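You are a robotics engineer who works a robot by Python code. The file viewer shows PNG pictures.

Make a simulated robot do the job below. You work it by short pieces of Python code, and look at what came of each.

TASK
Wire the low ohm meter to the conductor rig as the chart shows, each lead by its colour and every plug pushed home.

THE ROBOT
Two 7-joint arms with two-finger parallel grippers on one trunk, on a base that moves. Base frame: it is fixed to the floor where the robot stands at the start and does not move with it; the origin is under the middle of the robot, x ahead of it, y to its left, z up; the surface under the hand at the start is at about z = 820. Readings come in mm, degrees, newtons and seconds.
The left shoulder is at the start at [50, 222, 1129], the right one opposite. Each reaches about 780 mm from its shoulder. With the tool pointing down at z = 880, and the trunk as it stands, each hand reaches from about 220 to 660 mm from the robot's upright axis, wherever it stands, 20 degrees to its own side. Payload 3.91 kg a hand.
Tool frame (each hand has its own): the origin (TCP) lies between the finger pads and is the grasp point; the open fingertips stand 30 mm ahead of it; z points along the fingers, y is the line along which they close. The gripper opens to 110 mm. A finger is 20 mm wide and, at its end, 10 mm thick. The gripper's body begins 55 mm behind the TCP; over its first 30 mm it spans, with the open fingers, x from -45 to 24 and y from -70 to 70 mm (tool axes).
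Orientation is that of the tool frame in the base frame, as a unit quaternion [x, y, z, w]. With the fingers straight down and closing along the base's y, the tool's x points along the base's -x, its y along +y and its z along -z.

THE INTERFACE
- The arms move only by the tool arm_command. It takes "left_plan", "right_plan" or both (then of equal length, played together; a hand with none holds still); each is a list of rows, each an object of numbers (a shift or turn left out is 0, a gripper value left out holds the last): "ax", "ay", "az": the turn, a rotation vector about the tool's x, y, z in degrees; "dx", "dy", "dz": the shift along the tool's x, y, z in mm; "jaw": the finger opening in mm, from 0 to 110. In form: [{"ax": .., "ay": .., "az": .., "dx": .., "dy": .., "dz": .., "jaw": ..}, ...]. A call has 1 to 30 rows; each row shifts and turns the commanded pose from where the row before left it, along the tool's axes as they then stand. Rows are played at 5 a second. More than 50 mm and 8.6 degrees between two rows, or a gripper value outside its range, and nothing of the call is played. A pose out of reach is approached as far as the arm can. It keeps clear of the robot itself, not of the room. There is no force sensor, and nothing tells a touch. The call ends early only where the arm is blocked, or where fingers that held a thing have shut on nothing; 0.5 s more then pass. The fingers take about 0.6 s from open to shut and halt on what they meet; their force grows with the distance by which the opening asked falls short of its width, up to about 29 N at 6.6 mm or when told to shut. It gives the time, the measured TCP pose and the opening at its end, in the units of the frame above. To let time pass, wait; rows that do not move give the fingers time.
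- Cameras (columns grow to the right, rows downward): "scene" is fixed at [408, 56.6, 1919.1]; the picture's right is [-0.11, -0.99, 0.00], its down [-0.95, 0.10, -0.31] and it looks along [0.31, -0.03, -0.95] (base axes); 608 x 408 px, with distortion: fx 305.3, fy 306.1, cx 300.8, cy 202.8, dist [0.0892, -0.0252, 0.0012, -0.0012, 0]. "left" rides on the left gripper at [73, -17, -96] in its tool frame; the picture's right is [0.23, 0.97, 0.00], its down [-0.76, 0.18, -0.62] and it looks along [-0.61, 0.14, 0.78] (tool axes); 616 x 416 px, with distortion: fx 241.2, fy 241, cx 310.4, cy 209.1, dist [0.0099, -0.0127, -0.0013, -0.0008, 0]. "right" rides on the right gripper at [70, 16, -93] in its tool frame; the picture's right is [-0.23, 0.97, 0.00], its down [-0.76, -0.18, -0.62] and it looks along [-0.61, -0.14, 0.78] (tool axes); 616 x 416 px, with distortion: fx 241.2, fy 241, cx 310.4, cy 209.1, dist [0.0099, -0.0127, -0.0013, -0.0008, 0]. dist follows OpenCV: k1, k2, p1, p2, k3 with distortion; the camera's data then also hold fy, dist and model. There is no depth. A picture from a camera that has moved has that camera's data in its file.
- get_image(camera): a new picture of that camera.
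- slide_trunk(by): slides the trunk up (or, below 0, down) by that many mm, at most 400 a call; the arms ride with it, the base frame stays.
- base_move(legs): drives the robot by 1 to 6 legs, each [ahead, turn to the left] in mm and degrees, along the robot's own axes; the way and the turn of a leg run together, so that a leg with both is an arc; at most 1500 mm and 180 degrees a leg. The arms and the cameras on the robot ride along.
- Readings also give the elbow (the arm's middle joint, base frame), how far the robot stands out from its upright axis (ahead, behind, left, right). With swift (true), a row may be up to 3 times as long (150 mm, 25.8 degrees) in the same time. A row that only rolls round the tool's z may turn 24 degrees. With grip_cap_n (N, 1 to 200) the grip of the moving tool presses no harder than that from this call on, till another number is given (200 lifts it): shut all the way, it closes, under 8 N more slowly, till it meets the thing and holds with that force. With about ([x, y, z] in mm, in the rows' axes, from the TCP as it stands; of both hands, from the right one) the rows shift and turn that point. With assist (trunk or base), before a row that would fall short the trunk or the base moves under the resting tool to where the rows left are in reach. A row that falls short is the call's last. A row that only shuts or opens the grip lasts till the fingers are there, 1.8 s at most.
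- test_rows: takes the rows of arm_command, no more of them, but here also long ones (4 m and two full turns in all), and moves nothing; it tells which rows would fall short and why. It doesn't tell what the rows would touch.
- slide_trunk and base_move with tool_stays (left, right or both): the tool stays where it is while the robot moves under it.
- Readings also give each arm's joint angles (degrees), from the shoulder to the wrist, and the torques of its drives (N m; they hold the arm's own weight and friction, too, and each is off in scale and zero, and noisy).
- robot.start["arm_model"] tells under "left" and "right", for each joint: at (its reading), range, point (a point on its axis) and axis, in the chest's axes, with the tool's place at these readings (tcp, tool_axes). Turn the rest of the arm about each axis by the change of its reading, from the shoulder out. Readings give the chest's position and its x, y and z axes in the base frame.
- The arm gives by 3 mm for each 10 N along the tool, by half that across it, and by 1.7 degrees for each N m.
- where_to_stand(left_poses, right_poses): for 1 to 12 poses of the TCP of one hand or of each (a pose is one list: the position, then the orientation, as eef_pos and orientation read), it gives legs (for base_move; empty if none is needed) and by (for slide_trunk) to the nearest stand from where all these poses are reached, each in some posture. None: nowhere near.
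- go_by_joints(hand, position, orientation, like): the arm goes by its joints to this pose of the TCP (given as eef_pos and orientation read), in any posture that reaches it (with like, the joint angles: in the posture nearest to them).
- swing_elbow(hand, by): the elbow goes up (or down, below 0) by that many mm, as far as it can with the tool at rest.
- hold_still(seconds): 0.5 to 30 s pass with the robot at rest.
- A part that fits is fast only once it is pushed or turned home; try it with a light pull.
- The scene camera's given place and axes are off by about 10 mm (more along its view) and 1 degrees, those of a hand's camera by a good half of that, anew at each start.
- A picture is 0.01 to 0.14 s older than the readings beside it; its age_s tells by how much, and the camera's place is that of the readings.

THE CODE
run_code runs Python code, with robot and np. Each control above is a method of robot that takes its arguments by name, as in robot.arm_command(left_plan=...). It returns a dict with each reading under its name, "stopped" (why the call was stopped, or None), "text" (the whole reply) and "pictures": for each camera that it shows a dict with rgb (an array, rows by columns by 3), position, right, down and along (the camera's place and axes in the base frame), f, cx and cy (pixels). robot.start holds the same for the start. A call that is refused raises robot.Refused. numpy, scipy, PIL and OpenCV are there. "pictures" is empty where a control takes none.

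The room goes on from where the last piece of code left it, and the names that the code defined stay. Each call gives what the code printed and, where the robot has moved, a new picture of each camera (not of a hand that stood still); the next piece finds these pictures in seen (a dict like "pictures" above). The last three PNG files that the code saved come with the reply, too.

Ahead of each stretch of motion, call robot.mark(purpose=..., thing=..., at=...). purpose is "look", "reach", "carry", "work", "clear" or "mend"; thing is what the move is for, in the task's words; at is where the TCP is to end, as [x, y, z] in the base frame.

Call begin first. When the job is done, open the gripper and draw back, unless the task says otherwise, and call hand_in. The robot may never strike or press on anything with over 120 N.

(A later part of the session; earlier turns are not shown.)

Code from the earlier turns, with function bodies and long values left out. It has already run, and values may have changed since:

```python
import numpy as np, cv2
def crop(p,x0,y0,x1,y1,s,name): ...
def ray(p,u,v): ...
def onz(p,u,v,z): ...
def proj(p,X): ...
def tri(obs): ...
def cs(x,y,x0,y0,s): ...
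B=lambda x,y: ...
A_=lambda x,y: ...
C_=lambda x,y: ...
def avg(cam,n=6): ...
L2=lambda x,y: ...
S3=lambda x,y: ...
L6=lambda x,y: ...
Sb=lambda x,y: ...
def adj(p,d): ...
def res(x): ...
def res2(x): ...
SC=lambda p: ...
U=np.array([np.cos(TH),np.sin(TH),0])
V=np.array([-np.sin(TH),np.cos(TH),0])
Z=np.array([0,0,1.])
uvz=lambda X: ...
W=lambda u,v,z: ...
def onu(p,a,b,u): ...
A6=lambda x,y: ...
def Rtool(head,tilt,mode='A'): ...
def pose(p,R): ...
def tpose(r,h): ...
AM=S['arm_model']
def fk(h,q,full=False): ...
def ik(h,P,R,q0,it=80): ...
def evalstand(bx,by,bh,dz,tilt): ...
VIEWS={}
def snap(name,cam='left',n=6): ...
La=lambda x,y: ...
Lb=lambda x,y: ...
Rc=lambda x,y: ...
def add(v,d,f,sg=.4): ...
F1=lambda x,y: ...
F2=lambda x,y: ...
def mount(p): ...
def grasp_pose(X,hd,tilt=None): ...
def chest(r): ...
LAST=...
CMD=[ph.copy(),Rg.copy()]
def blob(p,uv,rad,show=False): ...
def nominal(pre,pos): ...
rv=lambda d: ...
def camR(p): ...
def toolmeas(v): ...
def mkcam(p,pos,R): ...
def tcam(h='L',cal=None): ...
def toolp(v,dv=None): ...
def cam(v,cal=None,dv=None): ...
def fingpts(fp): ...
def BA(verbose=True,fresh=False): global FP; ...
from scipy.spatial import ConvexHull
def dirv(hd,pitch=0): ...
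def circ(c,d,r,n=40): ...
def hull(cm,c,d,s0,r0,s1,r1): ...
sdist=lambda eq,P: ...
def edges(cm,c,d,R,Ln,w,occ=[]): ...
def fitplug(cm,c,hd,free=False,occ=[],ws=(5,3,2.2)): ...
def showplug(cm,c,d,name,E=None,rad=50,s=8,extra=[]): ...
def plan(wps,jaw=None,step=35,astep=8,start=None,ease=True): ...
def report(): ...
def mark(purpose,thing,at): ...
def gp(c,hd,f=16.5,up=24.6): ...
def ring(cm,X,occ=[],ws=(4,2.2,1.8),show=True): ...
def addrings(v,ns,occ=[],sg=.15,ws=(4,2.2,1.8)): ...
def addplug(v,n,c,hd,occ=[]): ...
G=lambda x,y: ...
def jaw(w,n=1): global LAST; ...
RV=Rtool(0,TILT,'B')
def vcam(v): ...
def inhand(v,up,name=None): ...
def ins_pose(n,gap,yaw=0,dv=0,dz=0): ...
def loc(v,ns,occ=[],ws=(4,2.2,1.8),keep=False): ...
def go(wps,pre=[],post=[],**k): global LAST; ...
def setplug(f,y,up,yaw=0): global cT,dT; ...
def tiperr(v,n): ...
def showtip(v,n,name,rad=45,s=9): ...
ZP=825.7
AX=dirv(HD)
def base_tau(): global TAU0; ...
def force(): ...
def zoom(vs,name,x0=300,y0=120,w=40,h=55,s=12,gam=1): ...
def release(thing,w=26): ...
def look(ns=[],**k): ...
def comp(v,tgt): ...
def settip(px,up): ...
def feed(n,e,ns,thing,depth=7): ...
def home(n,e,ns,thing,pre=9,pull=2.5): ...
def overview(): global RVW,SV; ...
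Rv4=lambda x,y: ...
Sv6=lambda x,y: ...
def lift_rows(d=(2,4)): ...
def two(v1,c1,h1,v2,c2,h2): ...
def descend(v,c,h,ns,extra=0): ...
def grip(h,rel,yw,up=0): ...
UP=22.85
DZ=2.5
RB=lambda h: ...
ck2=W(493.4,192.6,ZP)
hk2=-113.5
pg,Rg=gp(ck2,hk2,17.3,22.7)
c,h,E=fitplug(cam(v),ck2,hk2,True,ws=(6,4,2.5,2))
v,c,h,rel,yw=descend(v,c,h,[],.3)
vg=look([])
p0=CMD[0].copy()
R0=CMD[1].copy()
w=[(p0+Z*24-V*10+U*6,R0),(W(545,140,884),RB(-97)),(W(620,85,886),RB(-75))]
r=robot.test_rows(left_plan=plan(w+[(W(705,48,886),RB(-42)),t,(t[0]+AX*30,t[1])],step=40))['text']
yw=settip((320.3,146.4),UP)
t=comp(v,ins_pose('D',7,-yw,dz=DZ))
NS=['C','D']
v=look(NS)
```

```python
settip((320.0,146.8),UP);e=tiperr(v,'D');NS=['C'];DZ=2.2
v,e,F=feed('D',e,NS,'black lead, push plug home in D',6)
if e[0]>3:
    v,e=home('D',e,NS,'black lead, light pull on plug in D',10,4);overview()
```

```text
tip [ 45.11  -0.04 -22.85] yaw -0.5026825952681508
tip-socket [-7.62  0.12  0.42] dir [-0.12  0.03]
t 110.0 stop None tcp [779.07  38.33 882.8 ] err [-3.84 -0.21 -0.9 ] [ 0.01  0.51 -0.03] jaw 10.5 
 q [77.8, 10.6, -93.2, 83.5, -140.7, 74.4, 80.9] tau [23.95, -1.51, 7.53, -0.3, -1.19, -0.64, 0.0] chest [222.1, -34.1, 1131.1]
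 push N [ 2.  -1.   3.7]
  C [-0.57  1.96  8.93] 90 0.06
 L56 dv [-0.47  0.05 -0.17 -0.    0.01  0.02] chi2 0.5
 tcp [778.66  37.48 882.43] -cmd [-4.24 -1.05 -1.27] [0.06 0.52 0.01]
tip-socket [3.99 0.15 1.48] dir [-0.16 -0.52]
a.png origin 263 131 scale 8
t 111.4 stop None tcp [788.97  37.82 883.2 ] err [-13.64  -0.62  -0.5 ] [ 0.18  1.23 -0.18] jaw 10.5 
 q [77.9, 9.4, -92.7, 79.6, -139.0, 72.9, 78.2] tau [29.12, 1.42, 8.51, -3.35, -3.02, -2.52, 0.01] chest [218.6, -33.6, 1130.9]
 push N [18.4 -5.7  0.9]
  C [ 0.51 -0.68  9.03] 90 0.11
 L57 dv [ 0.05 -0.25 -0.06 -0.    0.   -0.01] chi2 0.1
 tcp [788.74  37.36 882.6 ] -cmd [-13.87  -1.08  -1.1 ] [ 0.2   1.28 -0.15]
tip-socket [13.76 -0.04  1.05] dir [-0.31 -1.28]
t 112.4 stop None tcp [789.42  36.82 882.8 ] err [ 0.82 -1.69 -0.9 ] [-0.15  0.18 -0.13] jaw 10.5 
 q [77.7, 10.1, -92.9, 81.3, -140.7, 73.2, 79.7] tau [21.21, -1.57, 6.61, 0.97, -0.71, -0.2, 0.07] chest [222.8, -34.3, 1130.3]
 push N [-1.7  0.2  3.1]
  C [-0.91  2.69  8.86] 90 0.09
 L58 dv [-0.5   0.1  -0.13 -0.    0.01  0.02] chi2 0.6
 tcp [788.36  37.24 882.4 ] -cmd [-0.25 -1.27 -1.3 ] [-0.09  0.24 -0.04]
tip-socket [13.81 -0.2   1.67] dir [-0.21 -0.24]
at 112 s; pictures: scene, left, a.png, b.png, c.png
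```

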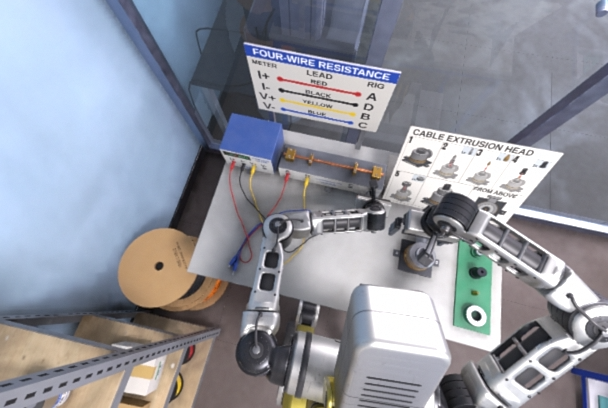

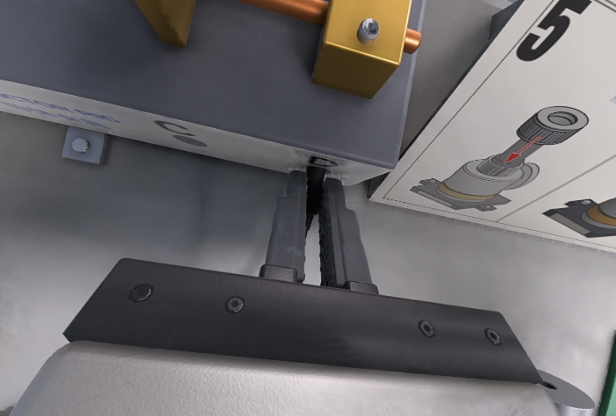

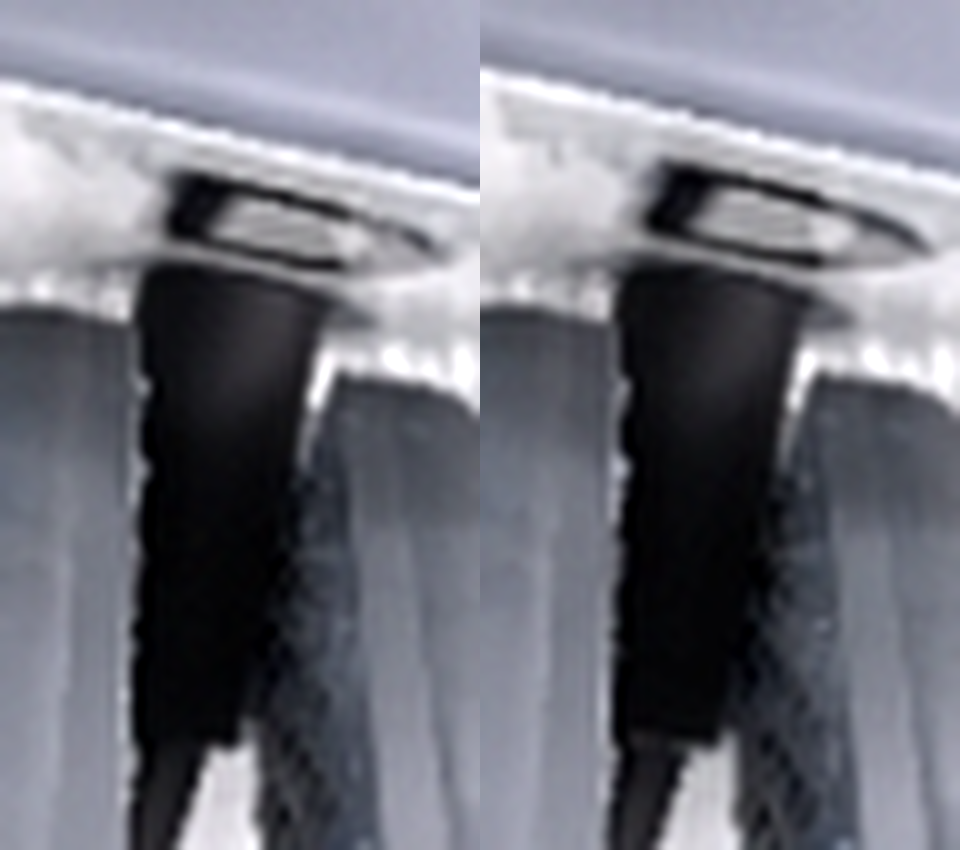

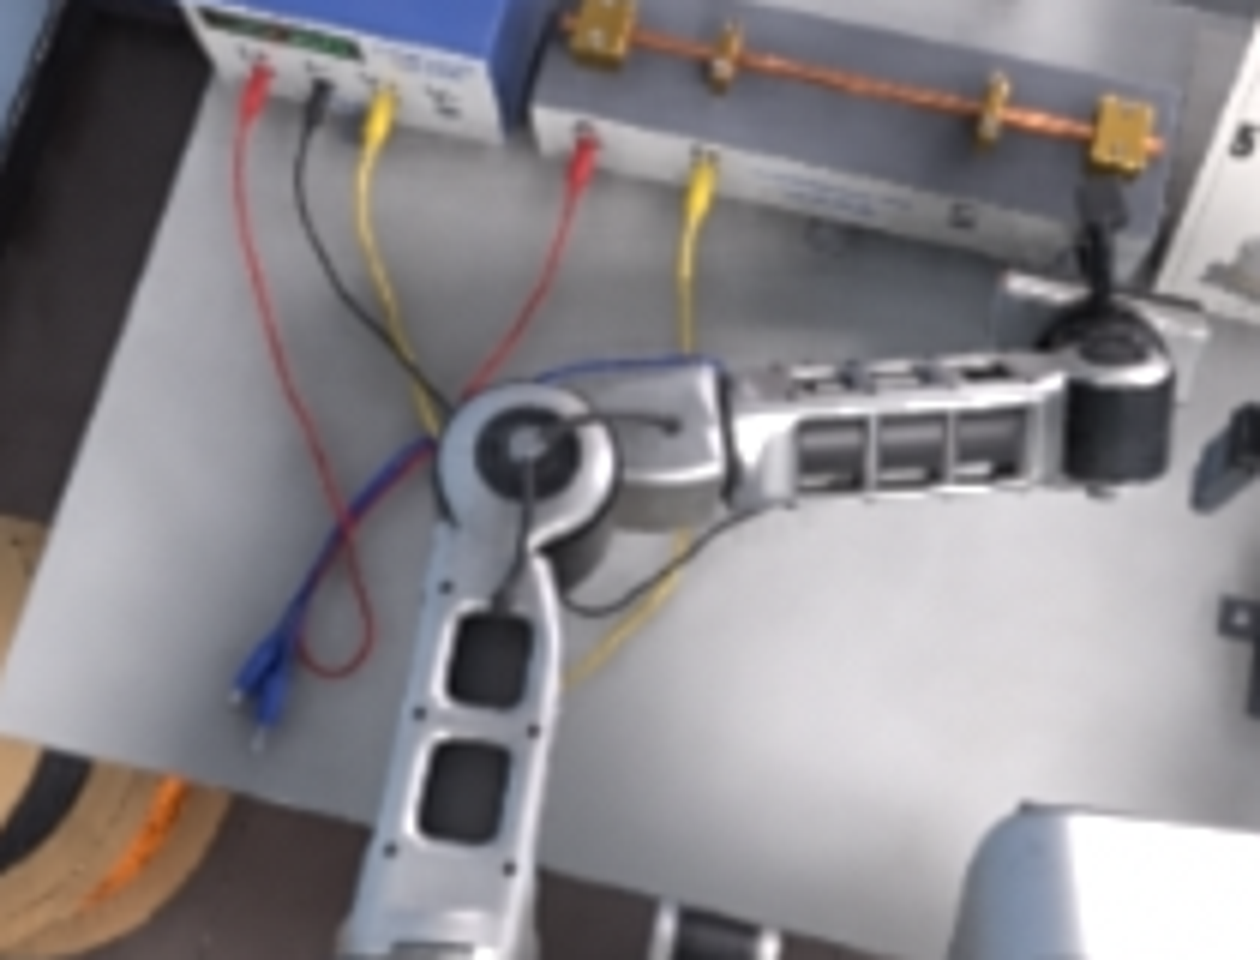

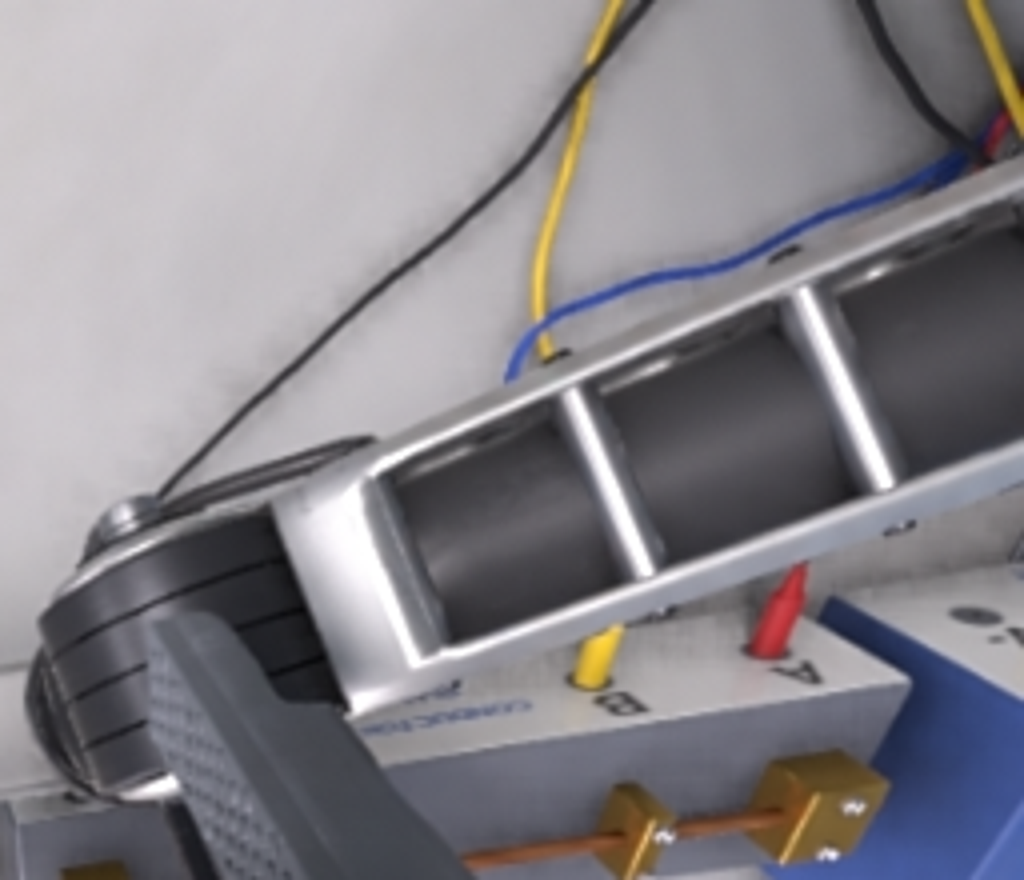

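```python
crop(SV,215,235,275,285,16,'a.png')
def hd_of(a,b):d=a-b;return np.degrees(np.arctan2(d[1],d[0]))
cbA=onz(SV,*Sv6(256,670),ZP);hbA=hd_of(onz(SV,*Sv6(234,700),ZP),onz(SV,*Sv6(282,636),ZP))
cbB=onz(SV,*Sv6(271,703),ZP);hbB=hd_of(onz(SV,*Sv6(258,744),ZP),onz(SV,*Sv6(282,665),ZP))
print(uvz(cbA),hbA,uvz(cbB),hbB,'edge',uvz(onz(SV,*Sv6(230,792),820)))
c_,Rb=chest(LAST);rng=np.random.default_rng(0);rg=np.array(AM['left']['range'])
def sols(P,R,n=25,dz=0):
    out=[]
    for i in range(n):
        q,e,mg,el=ik('left',Rb.T@(P-c_-Z*dz),Rb.T@R,rng.uniform(rg[:,0],rg[:,1]),120)
        if e<1 and not any(np.abs(q-o).max()<25 for o in out):out.append(q);print('  ',q.round(),round(mg),uvz(Rb@el+c_+Z*dz).round())
    return out
for c,h in((cbA,hbA),(cbB,hbB)):
    for dz in(0,100):print(h,dz);sols(*gp(c,h,17.3,22.7),dz=dz)
for n in('V-','C'):print(n);sols(*ins_pose(n,-14))
```

```text
[467.53 457.87 825.7 ] 140.0409207746186 [451.65 443.77 825.7 ] 161.29697646622182 edge [399.93 452.55 820.  ]
140.0409207746186 0
   [  86.   72. -112.  106.  -89.  105. -167.] 5 [ 373.  542. 1115.]
   [  86.   72. -112.  106.   90. -105.   13.] 10 [ 372.  542. 1115.]
140.0409207746186 100
   [  30.  -20.   57.   93.  -75. -102.  -82.] 3 [422. 179. 989.]
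   [ 80. -19. 125.  93.  54.  55. 107.] 4 [ 549.  185. 1170.]
   [  65.   64. -103.   93.   83.  -94.   11.] 21 [ 394.  525. 1163.]
   [ 32. -21.  59.  93. 103. 101.  98.] 2 [427. 175. 994.]
161.29697646622182 0
   [  78.   77. -103.  103.  -81.  103. -154.] 12 [ 348.  550. 1108.]
   [-55. 124.  11. 103. 121. -77.  17.] 11 [ 414.  510. 1213.]
   [  79.   77. -104.  103.  100. -103.   26.] 12 [ 348.  550. 1109.]
   [ 94. -17. 122. 103.  49.  69. 113.] 6 [ 559.  199. 1142.]
   [  89.  -19.  116.  103. -125.  -73.  -71.] 4 [ 556.  186. 1119.]
161.29697646622182 100
   [  60.   68.  -97.   91.  -87.   92. -158.] 14 [ 374.  533. 1162.]
   [ 59.  68. -97.  91.  93. -92.  22.] 23 [ 373.  534. 1162.]
   [ 74. -16. 117.  91.  65.  71. 115.] 7 [ 546.  202. 1144.]
   [  72.  -17.  114.   91. -112.  -73.  -66.] 6 [ 542.  197. 1134.]
V-
   [ 45.  -9.  46.  88.  -9. -85. 134.] 14 [487. 235. 930.]
   [-57. 144.   5.  88.   4.  -3. -41.] 3 [ 480.  439. 1245.]
   [  83.   65. -100.   88.   64.  -38. -144.] 28 [ 406.  527. 1109.]
   [ 99. -15. 122.  88. 126.  55. -95.] 8 [ 559.  209. 1163.]
   [  53.   62.  -58.   88. -123.   50.   27.] 41 [ 392.  521. 1046.]
   [  71.   65.  -84.   88. -118.   43.   33.] 46 [ 400.  527. 1086.]
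C
   [  88.   22. -107.   91. -134.   63.   86.] 30 [ 549.  361. 1115.]
   [ 28. -19. -11.  91. 160.  82.   8.] 4 [416. 163. 892.]
   [  74.   24.  -88.   91.   37.  -72. -106.] 43 [ 535.  369. 1052.]
at 112 s; pictures: a.png
```

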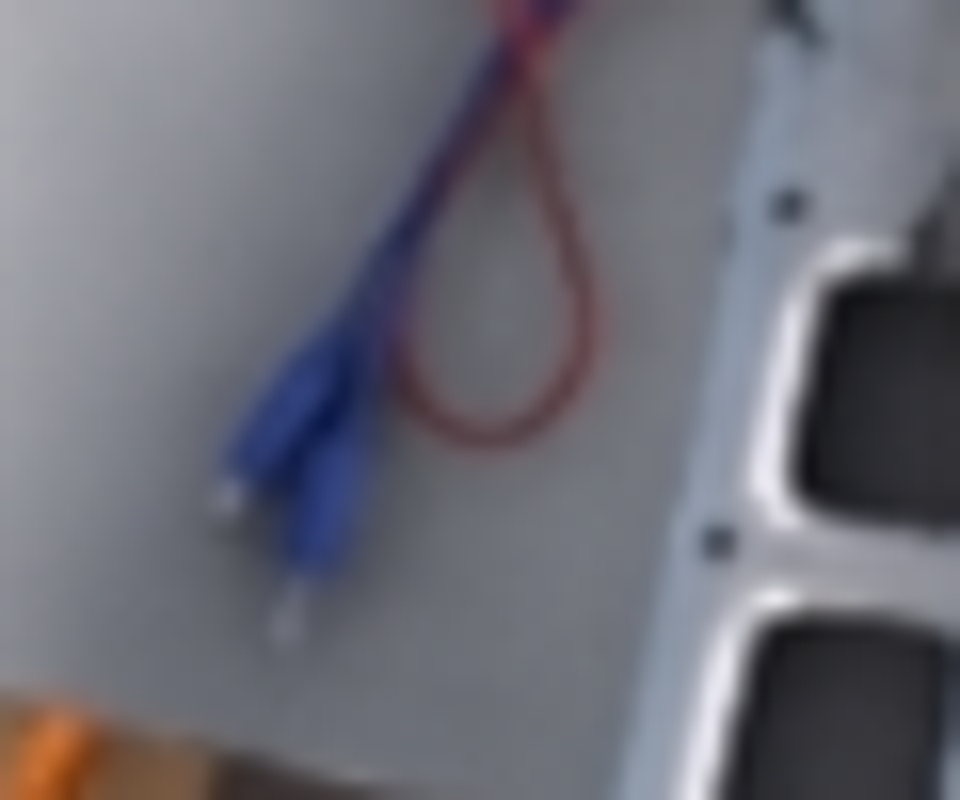

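```python
release('black lead, plug in D',22)
pg,Rg=gp(cbB,hbB,17.3,22.7);mark('reach','blue lead, first plug',pg)
w=[(W(750,100,915),RB(-32)),(W(640,270,930),RB(-95)),(W(520,410,905),RB(-172))]
r=robot.test_rows(left_plan=plan(w+[(pg+Z*30,Rg),(pg,Rg)],step=45,astep=8.4))['text'];print(r)
assert 'every' in r
go(w,step=40,jaw=18)
vm=look([]);overview();crop(VIEWS[vm],250,70,450,230,6,'a.png')
```

```text
t 113.8 stop None tcp [777.37  37.11 907.1 ] err [-1.24 -1.45  1.4 ] [-0.12 -0.03 -0.12] jaw 22.4 
 q [79.6, 11.3, -91.5, 85.8, -139.3, 76.8, 80.3] tau [19.96, -1.63, 6.31, 0.02, -0.46, -0.03, 0.01] chest [221.2, -34.8, 1131.6]
every row is in reach
t 118.5 stop None tcp [518.81 408.67 904.6 ] err [-1.19 -1.33 -0.4 ] [-0.05 -0.18 -0.27] jaw 18.2 
 q [81.7, 74.8, -94.9, 96.2, -64.2, 104.6, -131.9] tau [11.22, 1.86, 5.9, -0.26, 0.4, 0.66, 0.03] chest [221.7, -36.3, 1131.1]
 tcp [518.5  409.17 904.25] -cmd [-1.5  -0.83 -0.75] [-0.09 -0.23 -0.15]
at 118 s; pictures: scene, left, b.png, c.png, a.png
```

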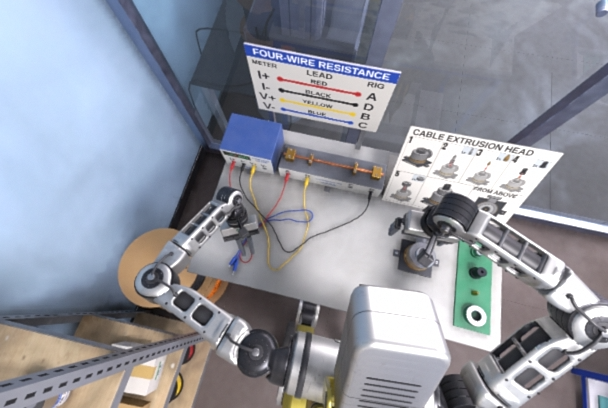

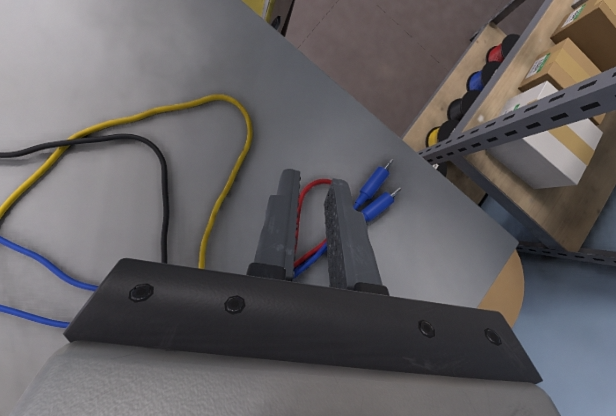

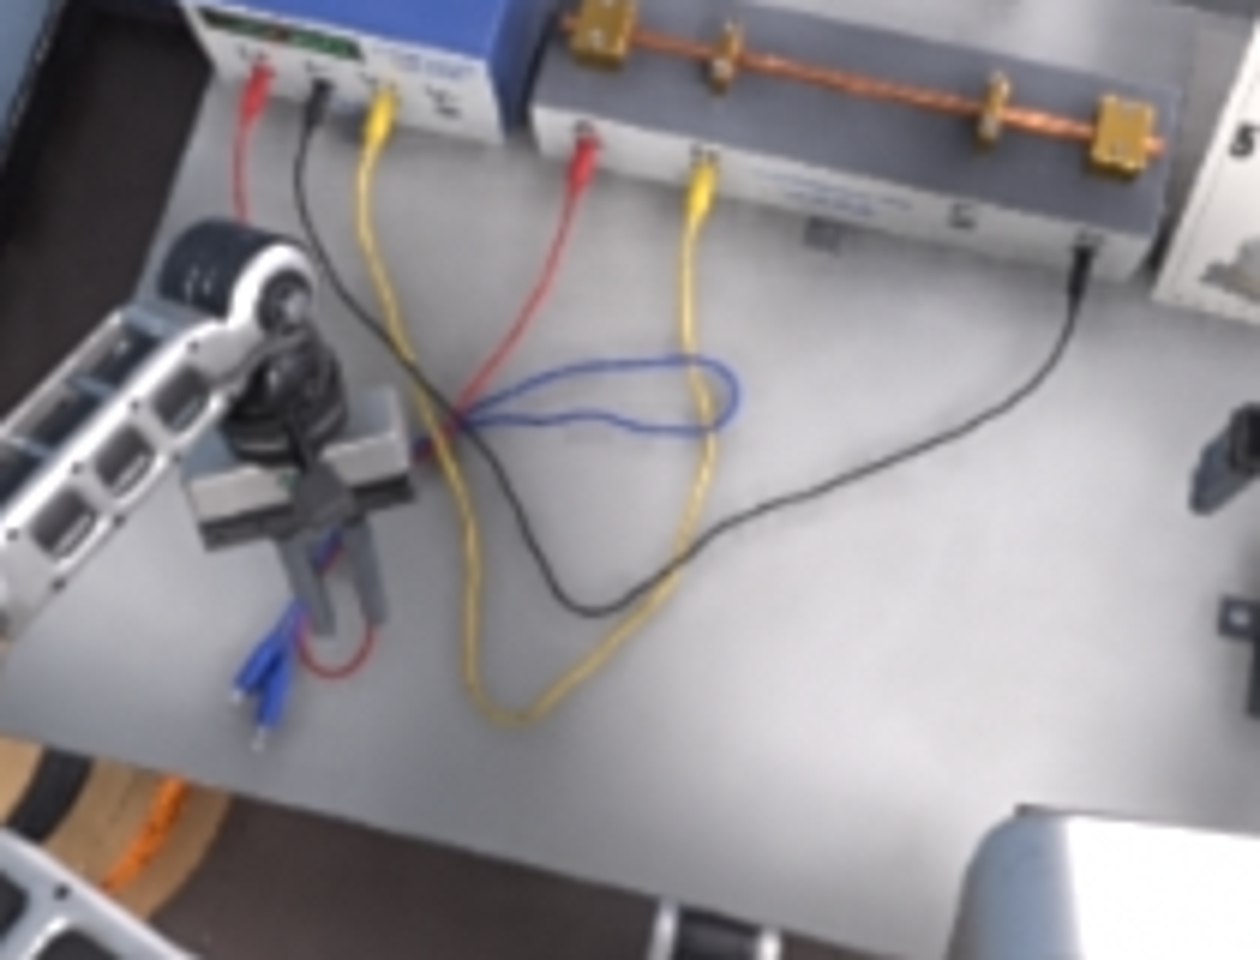

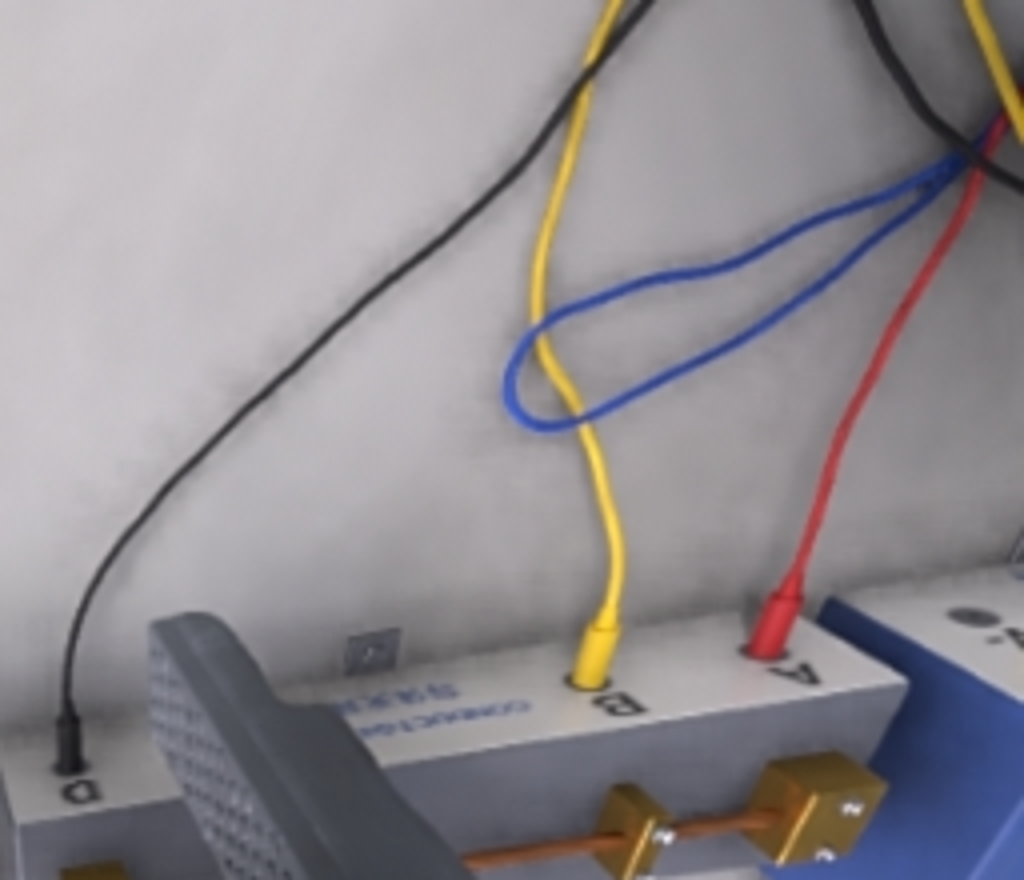

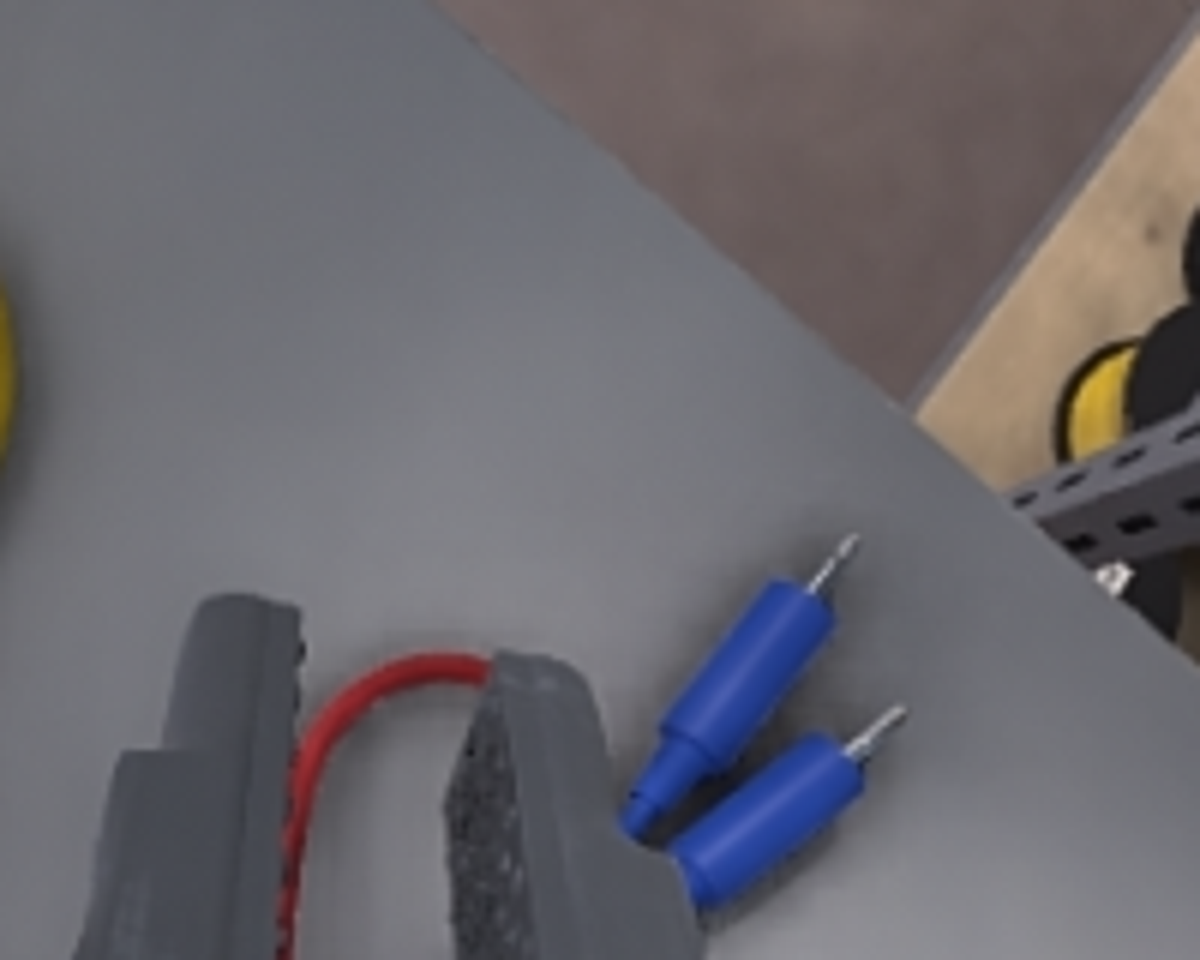

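```python
G=lambda x,y:cs(x,y,250,70,6);cm=cam(vm)
occ=[ConvexHull(np.array([G(600,720),G(625,835),G(680,850),G(720,960),G(500,960)])).equations]
cbB,hbB,E=fitplug(cm,onz(cm,*G(750,672),ZP),160,True,occ,ws=(3,2.2,2));cbA,hbA,E=fitplug(cm,onz(cm,*G(770,820),ZP),143,True,occ,ws=(3,2.2,2))
fB=dirv(hbB);sB=np.cross(Z,fB);inB=lambda X:np.array([(X-cbB)@fB,(X-cbB)@sB]).round(1)
fA=dirv(hbA);sA=np.cross(Z,fA)
print('A front near corner',inB(cbA+fA*14+sA*6),'rear near',inB(cbA-fA*14+sA*6),'pin base',inB(cbA+fA*14+sA*2),'pin tip',inB(cbA+fA*28+sA*2))
vc=vcam(vm)
for nm,px,z in(('tip in',G(299,607),-16.8),('tip out',G(185,630),-14),('step lo',G(160,750),-5),('step hi',G(122,752),-5)):print(nm,onz(vc,*px,z))
def on_x(px,xx=9.5):
    o,d=ray(tcam(),*px);return o+d*(xx-o[0])/d[0]
for px in((299,607),(230,595),(195,612),(178,665),(160,750),(122,752),(85,940)):print(px,on_x(G(*px)))
```

```text
fit uv [453.91 443.88 825.7 ] hd 159.94 R,L [ 5.82 27.1 ] n 105 med 0.09
fit uv [469.16 458.69 825.7 ] hd 145.01 R,L [ 5.81 28.  ] n 102 med 0.08
A front near corner [  0.1 -12.9] rear near [-27.   -5.7] pin base [ -0.9 -16.8] pin tip [ 12.6 -20.4]
tip in [ 26.69  10.17 -16.8 ]
tip out [ 21.76  20.52 -14.  ]
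step lo [ 9.48 20.67 -5.  ]
step hi [ 8.67 23.86 -5.  ]
(299, 607) [  9.5  -10.15  30.29]
(230, 595) [  9.5  -16.94  29.77]
(195, 612) [  9.5  -19.92  25.22]
(178, 665) [  9.5  -20.51  15.51]
(160, 750) [  9.5  -20.61   2.3 ]
(122, 752) [  9.5  -23.53   1.02]
(85, 940) [  9.5  -23.07 -21.29]
at 118 s; pictures: none, as the robot has not moved
```

```python
for px in((490,662),(440,652),(380,665),(320,715)):print('red',inB(onz(cm,*G(*px),822)))
pg,Rg=gp(cbB,hbB,2.0,23.3);t=comp(vm,(pg+Z*18,Rg))
go([(t[0]+Z*10+W(15,-8,0),RB(-194)),t],step=25,jaw=14.5)
v=look([]);cm=cam(v);crop(VIEWS[v],250,140,400,280,7,'a.png')
print(proj(cm,[cbB+fB*28,cbB+fB*14,cbB-fB*14,cbA+fA*28]))
```

```text
red [-21.8  30.6]
red [-25.4  37.3]
red [-32.5  42.9]
red [-43.6  45.1]
t 119.9 stop None tcp [455.19 443.56 868.3 ] err [-2.22 -1.12  0.55] [-0.17  0.01 -0.06] jaw 14.0 
 q [76.6, 79.9, -98.0, 107.6, -80.9, 106.9, -153.1] tau [8.84, 2.34, 5.22, -0.06, 0.23, 0.7, 0.06] chest [221.6, -36.2, 1131.1]
 tcp [455.36 443.75 867.59] -cmd [-2.05 -0.93 -0.16] [-0.12  0.07 -0.06]
[[310.95 176.62]
 [307.29 196.37]
 [299.86 236.32]
 [337.62 205.17]]
at 120 s; pictures: scene, left, a.png
```

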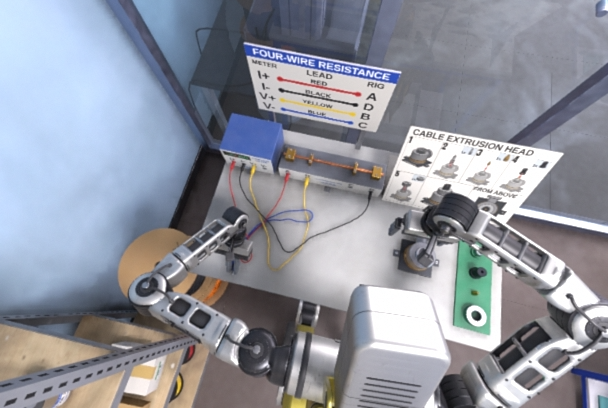

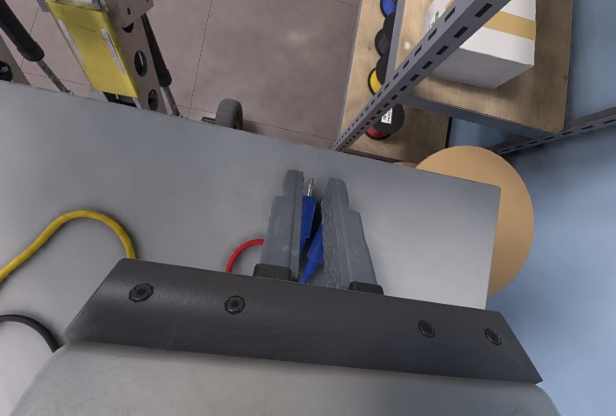

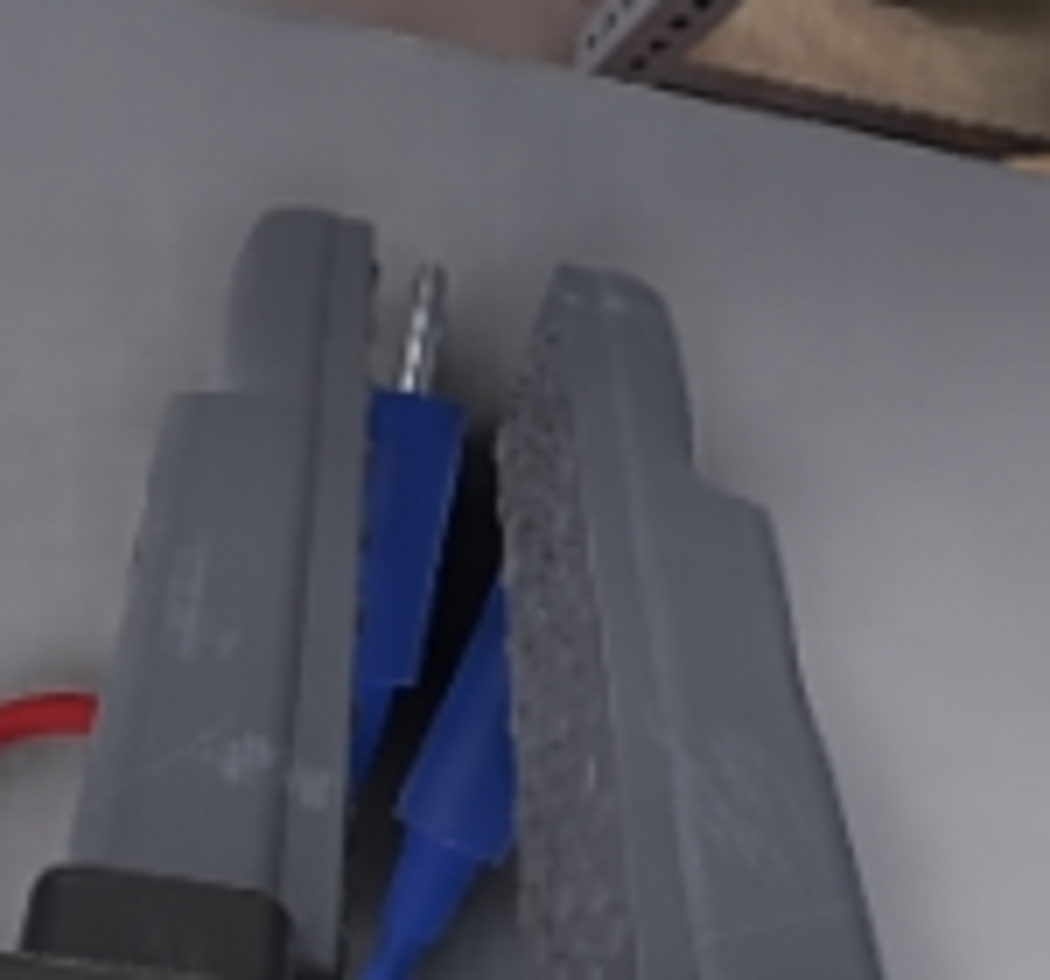

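```python
base_tau();t=comp(v,(pg+sB*.3,Rg));go([(t[0]+Z*12,t[1]),t],step=6);F=force()
v=look([]);crop(VIEWS[v],250,140,400,280,5,'a.png')
assert F[2]>-9
jaw(0);v=look([]);crop(VIEWS[v],250,140,400,280,5,'b.png')
assert LAST['left_gripper_width']>9
cN=cbB+fB*0+sB*16;hN=hbB+20
t=comp(v,gp(cN,hN,2.0,23.3));mark('carry','blue lead, first plug clear of the second',t[0])
go([((CMD[0]+t[0])/2+Z*1.2,RB(hbB+10)),t],step=6,astep=5)
v=look([]);crop(VIEWS[v],230,140,400,280,6,'c.png')
```

```text
t 121.2 stop None tcp [456.64 443.96 850.4 ] err [-1.31 -0.53  1.24] [-0.09  0.11 -0.12] jaw 14.0 
 q [74.5, 78.4, -98.8, 105.9, -82.4, 104.0, -153.7] tau [8.93, 2.21, 5.05, -0.09, 0.13, 0.61, 0.02] chest [221.6, -36.2, 1131.1]
 push N [ 0.1  0.2 -0.8]
 tcp [456.97 443.68 849.2 ] -cmd [-0.99 -0.8   0.04] [-0.03  0.07 -0.08]
t 122.1 stop None tcp [456.25 445.09 849.7 ] err [-1.7   0.61  0.54] [-0.09  0.11 -0.12] jaw 10.5 
 q [74.5, 78.5, -98.8, 105.8, -82.4, 104.0, -153.9] tau [9.1, 3.22, 5.23, 0.16, 0.18, 0.76, 0.03] chest [221.6, -36.2, 1131.0]
 tcp [456.69 444.56 848.49] -cmd [-1.27  0.07 -0.67] [-0.07  0.08 -0.06]
t 123.6 stop None tcp [455.22 428.13 849.7 ] err [-1.56 -0.33  0.03] [ 0.    0.09 -0.15] jaw 10.5 
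 q [72.8, 81.6, -97.1, 104.1, -73.0, 98.2, -141.1] tau [8.0, 3.68, 5.44, 0.02, 0.35, 0.58, 0.06] chest [221.7, -36.2, 1131.0]
 tcp [455.69 428.55 849.19] -cmd [-1.08  0.09 -0.47] [ 0.02  0.09 -0.12]
at 124 s; pictures: scene, left, a.png, b.png, c.png
```

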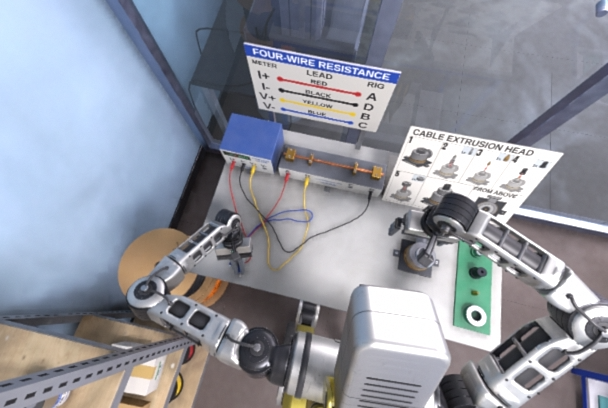

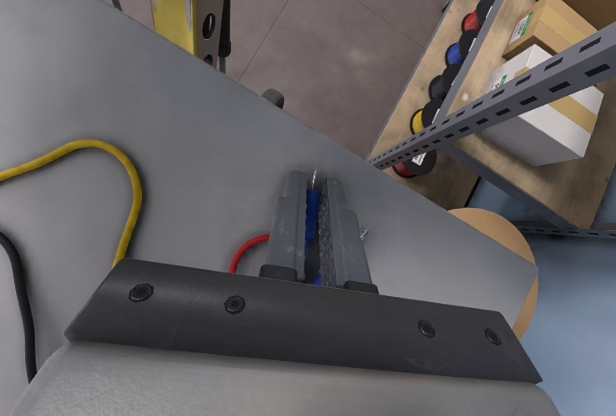

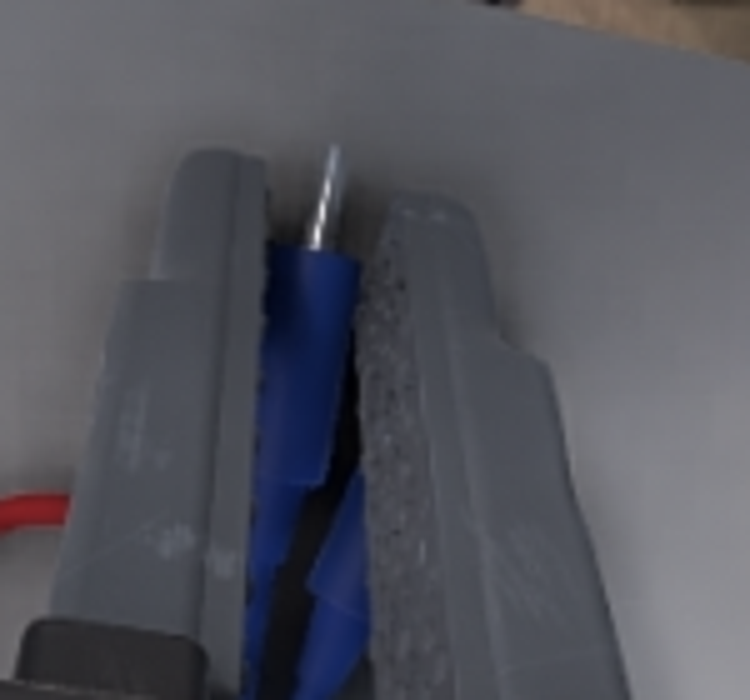

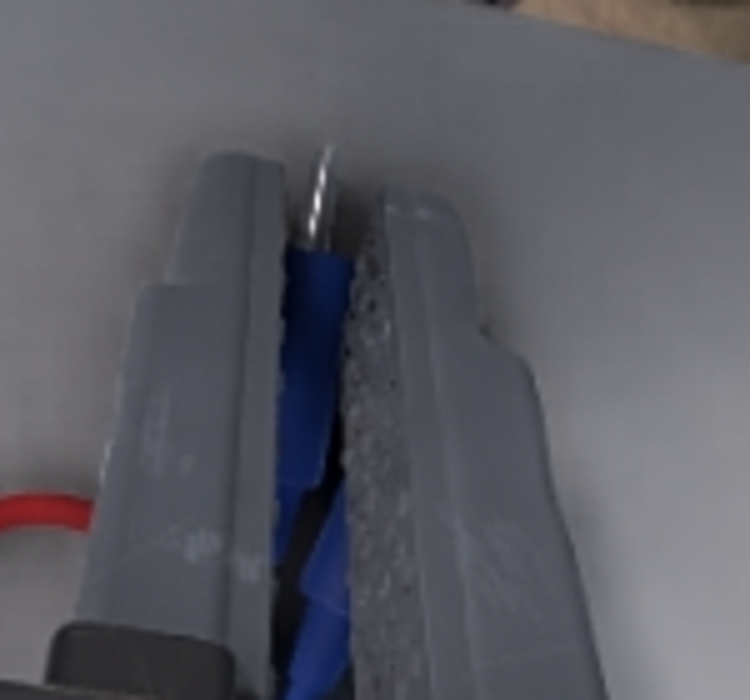

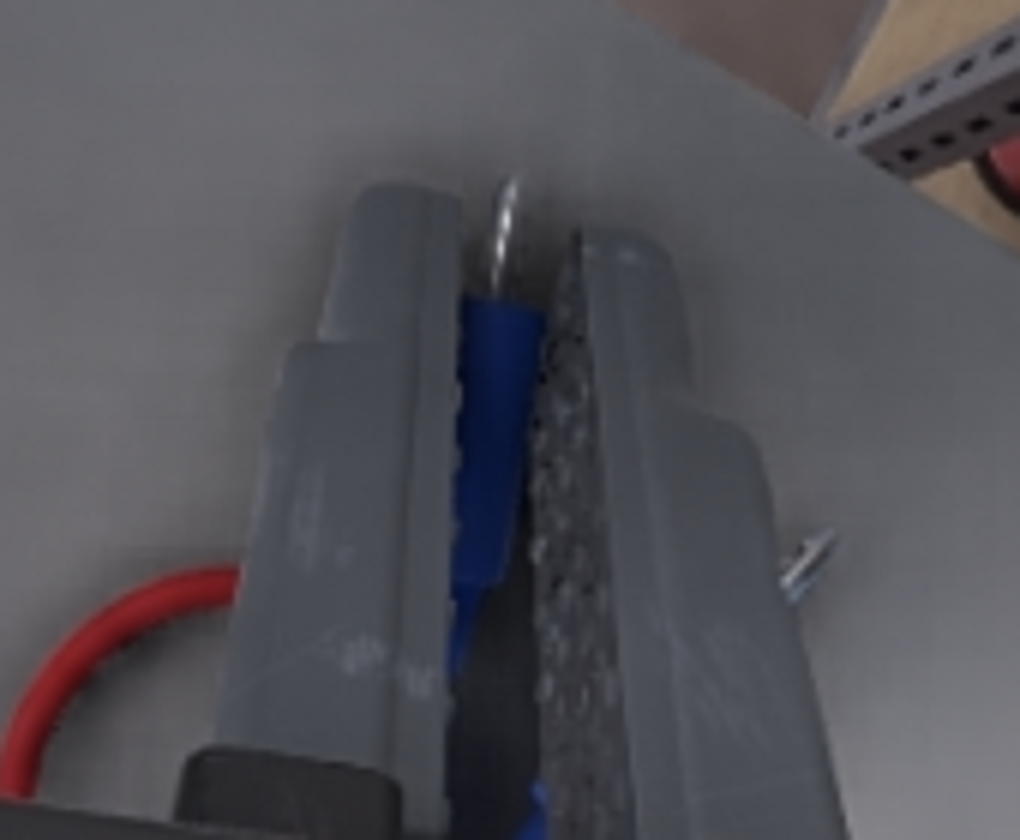

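```python
vc=vcam(v);G=lambda x,y:cs(x,y,230,140,6);print('red',onz(vc,*G(240,568),-27),'tip',onz(vc,*G(515,175),-23),'A pin',onz(vc,*G(832,533),-23))
back=45.4-onz(vc,*G(515,175),-23)[0]
t=(CMD[0]-dirv(hN)*back,CMD[1]);mark('reach','blue lead, first plug',t[0]);base_tau()
go([t,(t[0]-Z*.9,t[1])],pre=[{'jaw':18}],step=6);force()
v=look([]);crop(VIEWS[v],250,130,400,270,6,'a.png')
c,yw,E=fitplug(vcam(v),np.array([17.3,0,-22.8]),0,True,ws=(5,3,2));print(c);showplug(vcam(v),c,dirv(yw),'b.png',E)
```

```text
red [-13.55  20.28 -27.  ] tip [ 31.17   0.28 -23.  ] A pin [  0.91 -39.92 -23.  ]
t 124.9 stop None tcp [469.69 432.16 850.1 ] err [-0.54 -0.92  1.33] [-0.01  0.24 -0.04] jaw 18.0 
 q [72.9, 79.6, -96.6, 100.9, -72.7, 99.2, -142.1] tau [9.86, 2.74, 5.54, -0.02, 0.26, 0.74, 0.01] chest [221.6, -36.2, 1131.0]
 push N [1.1 0.9 1.8]
 tcp [469.35 431.77 848.81] -cmd [-0.89 -1.32  0.04] [ 0.04  0.18 -0.03]
fit uv [ 16.17   4.08 -22.8 ] hd -5.43 R,L [ 6.02 27.73] n 144 med 0.19
[ 16.61  -1.4  -22.8 ]
b.png origin 266 133 scale 8
at 125 s; pictures: scene, left, a.png, b.png
```

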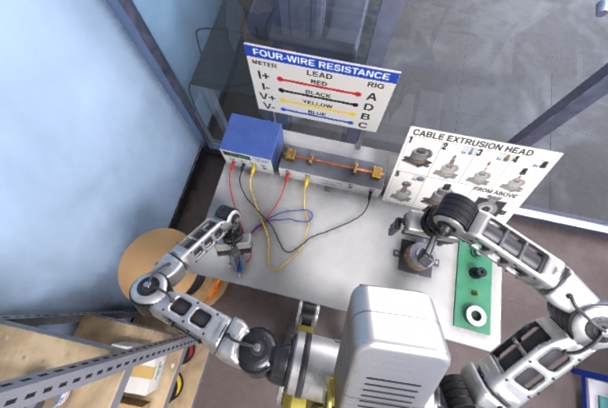

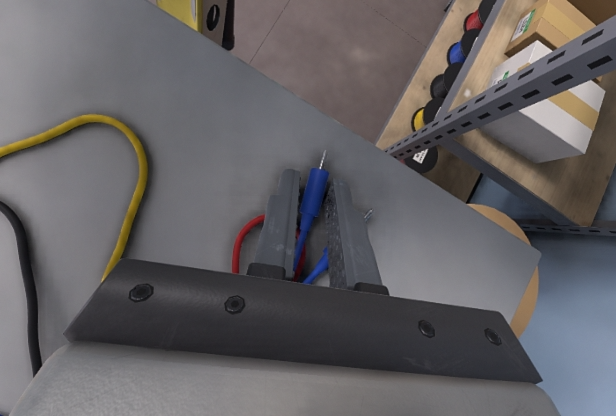

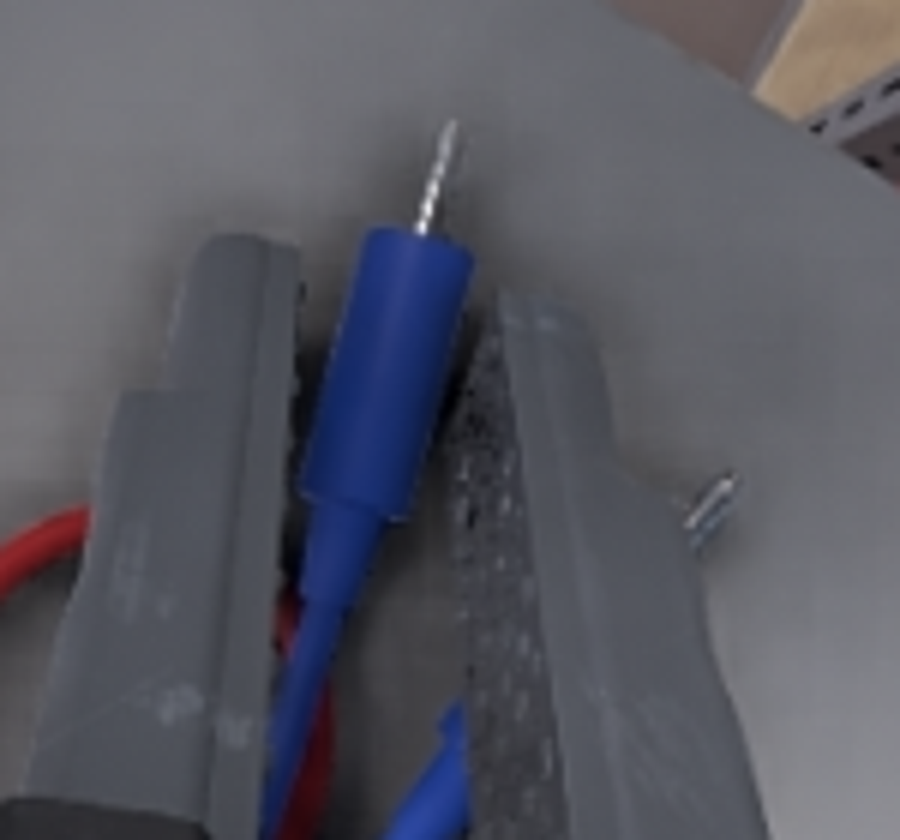

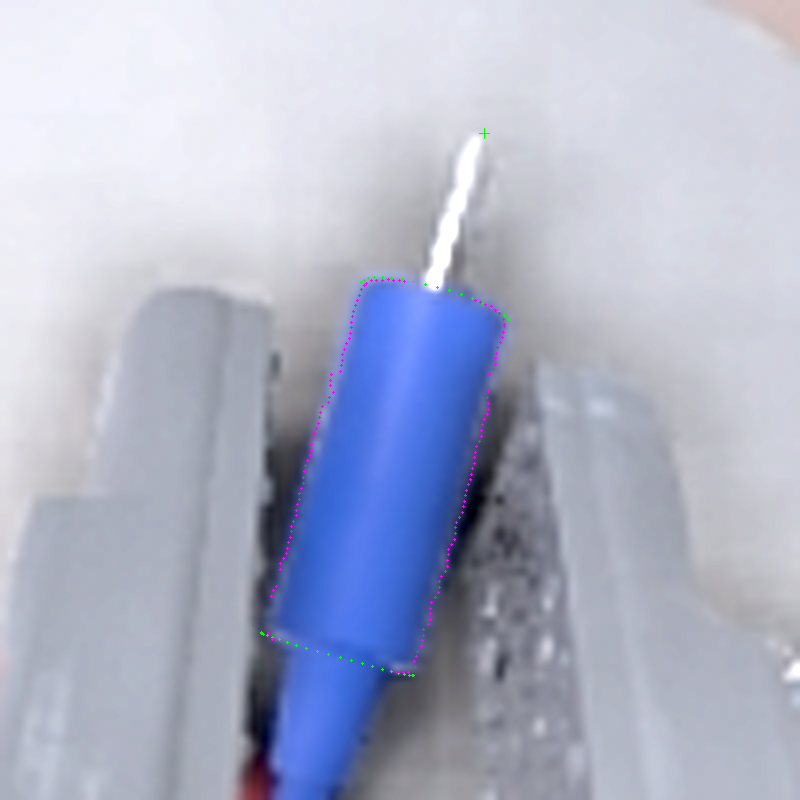

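```python
def align(c,yw,dz):
    Rl=CMD[1]@RV.T;d=np.r_[c[:2],0]-dirv(yw)*17.3-[0,.1,0]
    go([(CMD[0]+Rl@d+Z*dz,rv([0,0,yw])@CMD[1])],astep=4)
align(c,yw,-1.0);F=force()
v=look([]);c,yw,E=fitplug(vcam(v),np.array([17.3,0,-22.8]),0,True,ws=(4,2.5,2));print(c)
if F[2]<-1.5 and abs(c[1]-.1)<1 and abs(yw)<1.2:
    grip(hN-5,c,yw,.3);vg=look([]);zoom([v,vg],'a.png',y0=135,h=90,s=10)
```

```text
t 125.6 stop None tcp [469.89 431.59 849.6 ] err [-0.97 -1.56  1.83] [-0.1   0.37  0.17] jaw 17.9 
 q [72.9, 78.2, -96.5, 101.3, -74.8, 100.8, -144.9] tau [7.64, 2.31, 4.62, -0.51, -0.31, -0.28, -0.03] chest [221.3, -36.5, 1131.1]
 push N [ 1.   0.4 -6.1]
 tcp [469.27 430.71 848.65] -cmd [-1.59 -2.45  0.88] [-0.09  0.3   0.16]
fit uv [ 17.05   5.53 -22.8 ] hd -1.58 R,L [ 5.68 27.64] n 119 med 0.23
[ 17.92  -0.32 -22.8 ]
at 126 s; pictures: scene, left
```

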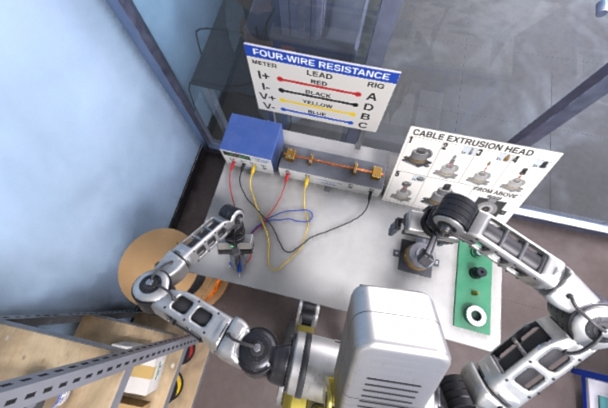

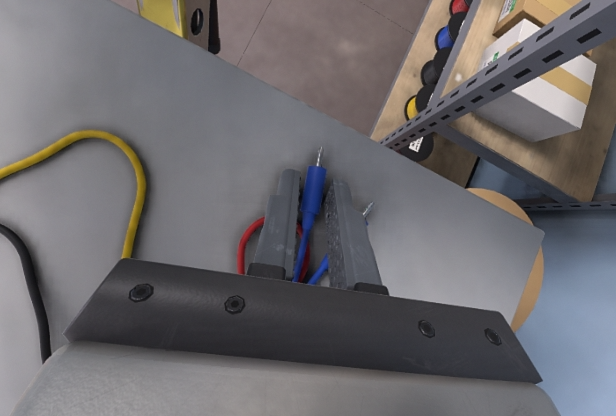

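```python
grip(hN-5,np.array([17.9,-.1,0]),-.8,.7);vg=look([]);zoom([v,vg],'a.png',y0=135,h=90,s=10);cT,dT=inhand(vg,UP,'b.png')
```

```text
t 126.3 stop None tcp [470.13 432.1  849.6 ] err [-0.73 -1.02  1.13] [-0.13  0.14  0.03] jaw 10.7 
 q [73.0, 78.0, -96.5, 101.5, -75.3, 101.1, -145.4] tau [8.39, 2.31, 4.99, -0.24, 0.03, 0.25, 0.05] chest [221.5, -36.4, 1131.0]
 tcp [469.78 432.14 848.83] -cmd [-1.08 -0.98  0.37] [-0.09  0.15 -0.06]
fit uv [ 16.88   6.18 -22.85] hd 0.07 R,L [ 5.96 28.  ] n 84 med 0.21
b.png origin 268 135 scale 9
inhand [ 17.97   0.35 -22.85] 0.07
at 126 s; pictures: scene, left, a.png, b.png
```

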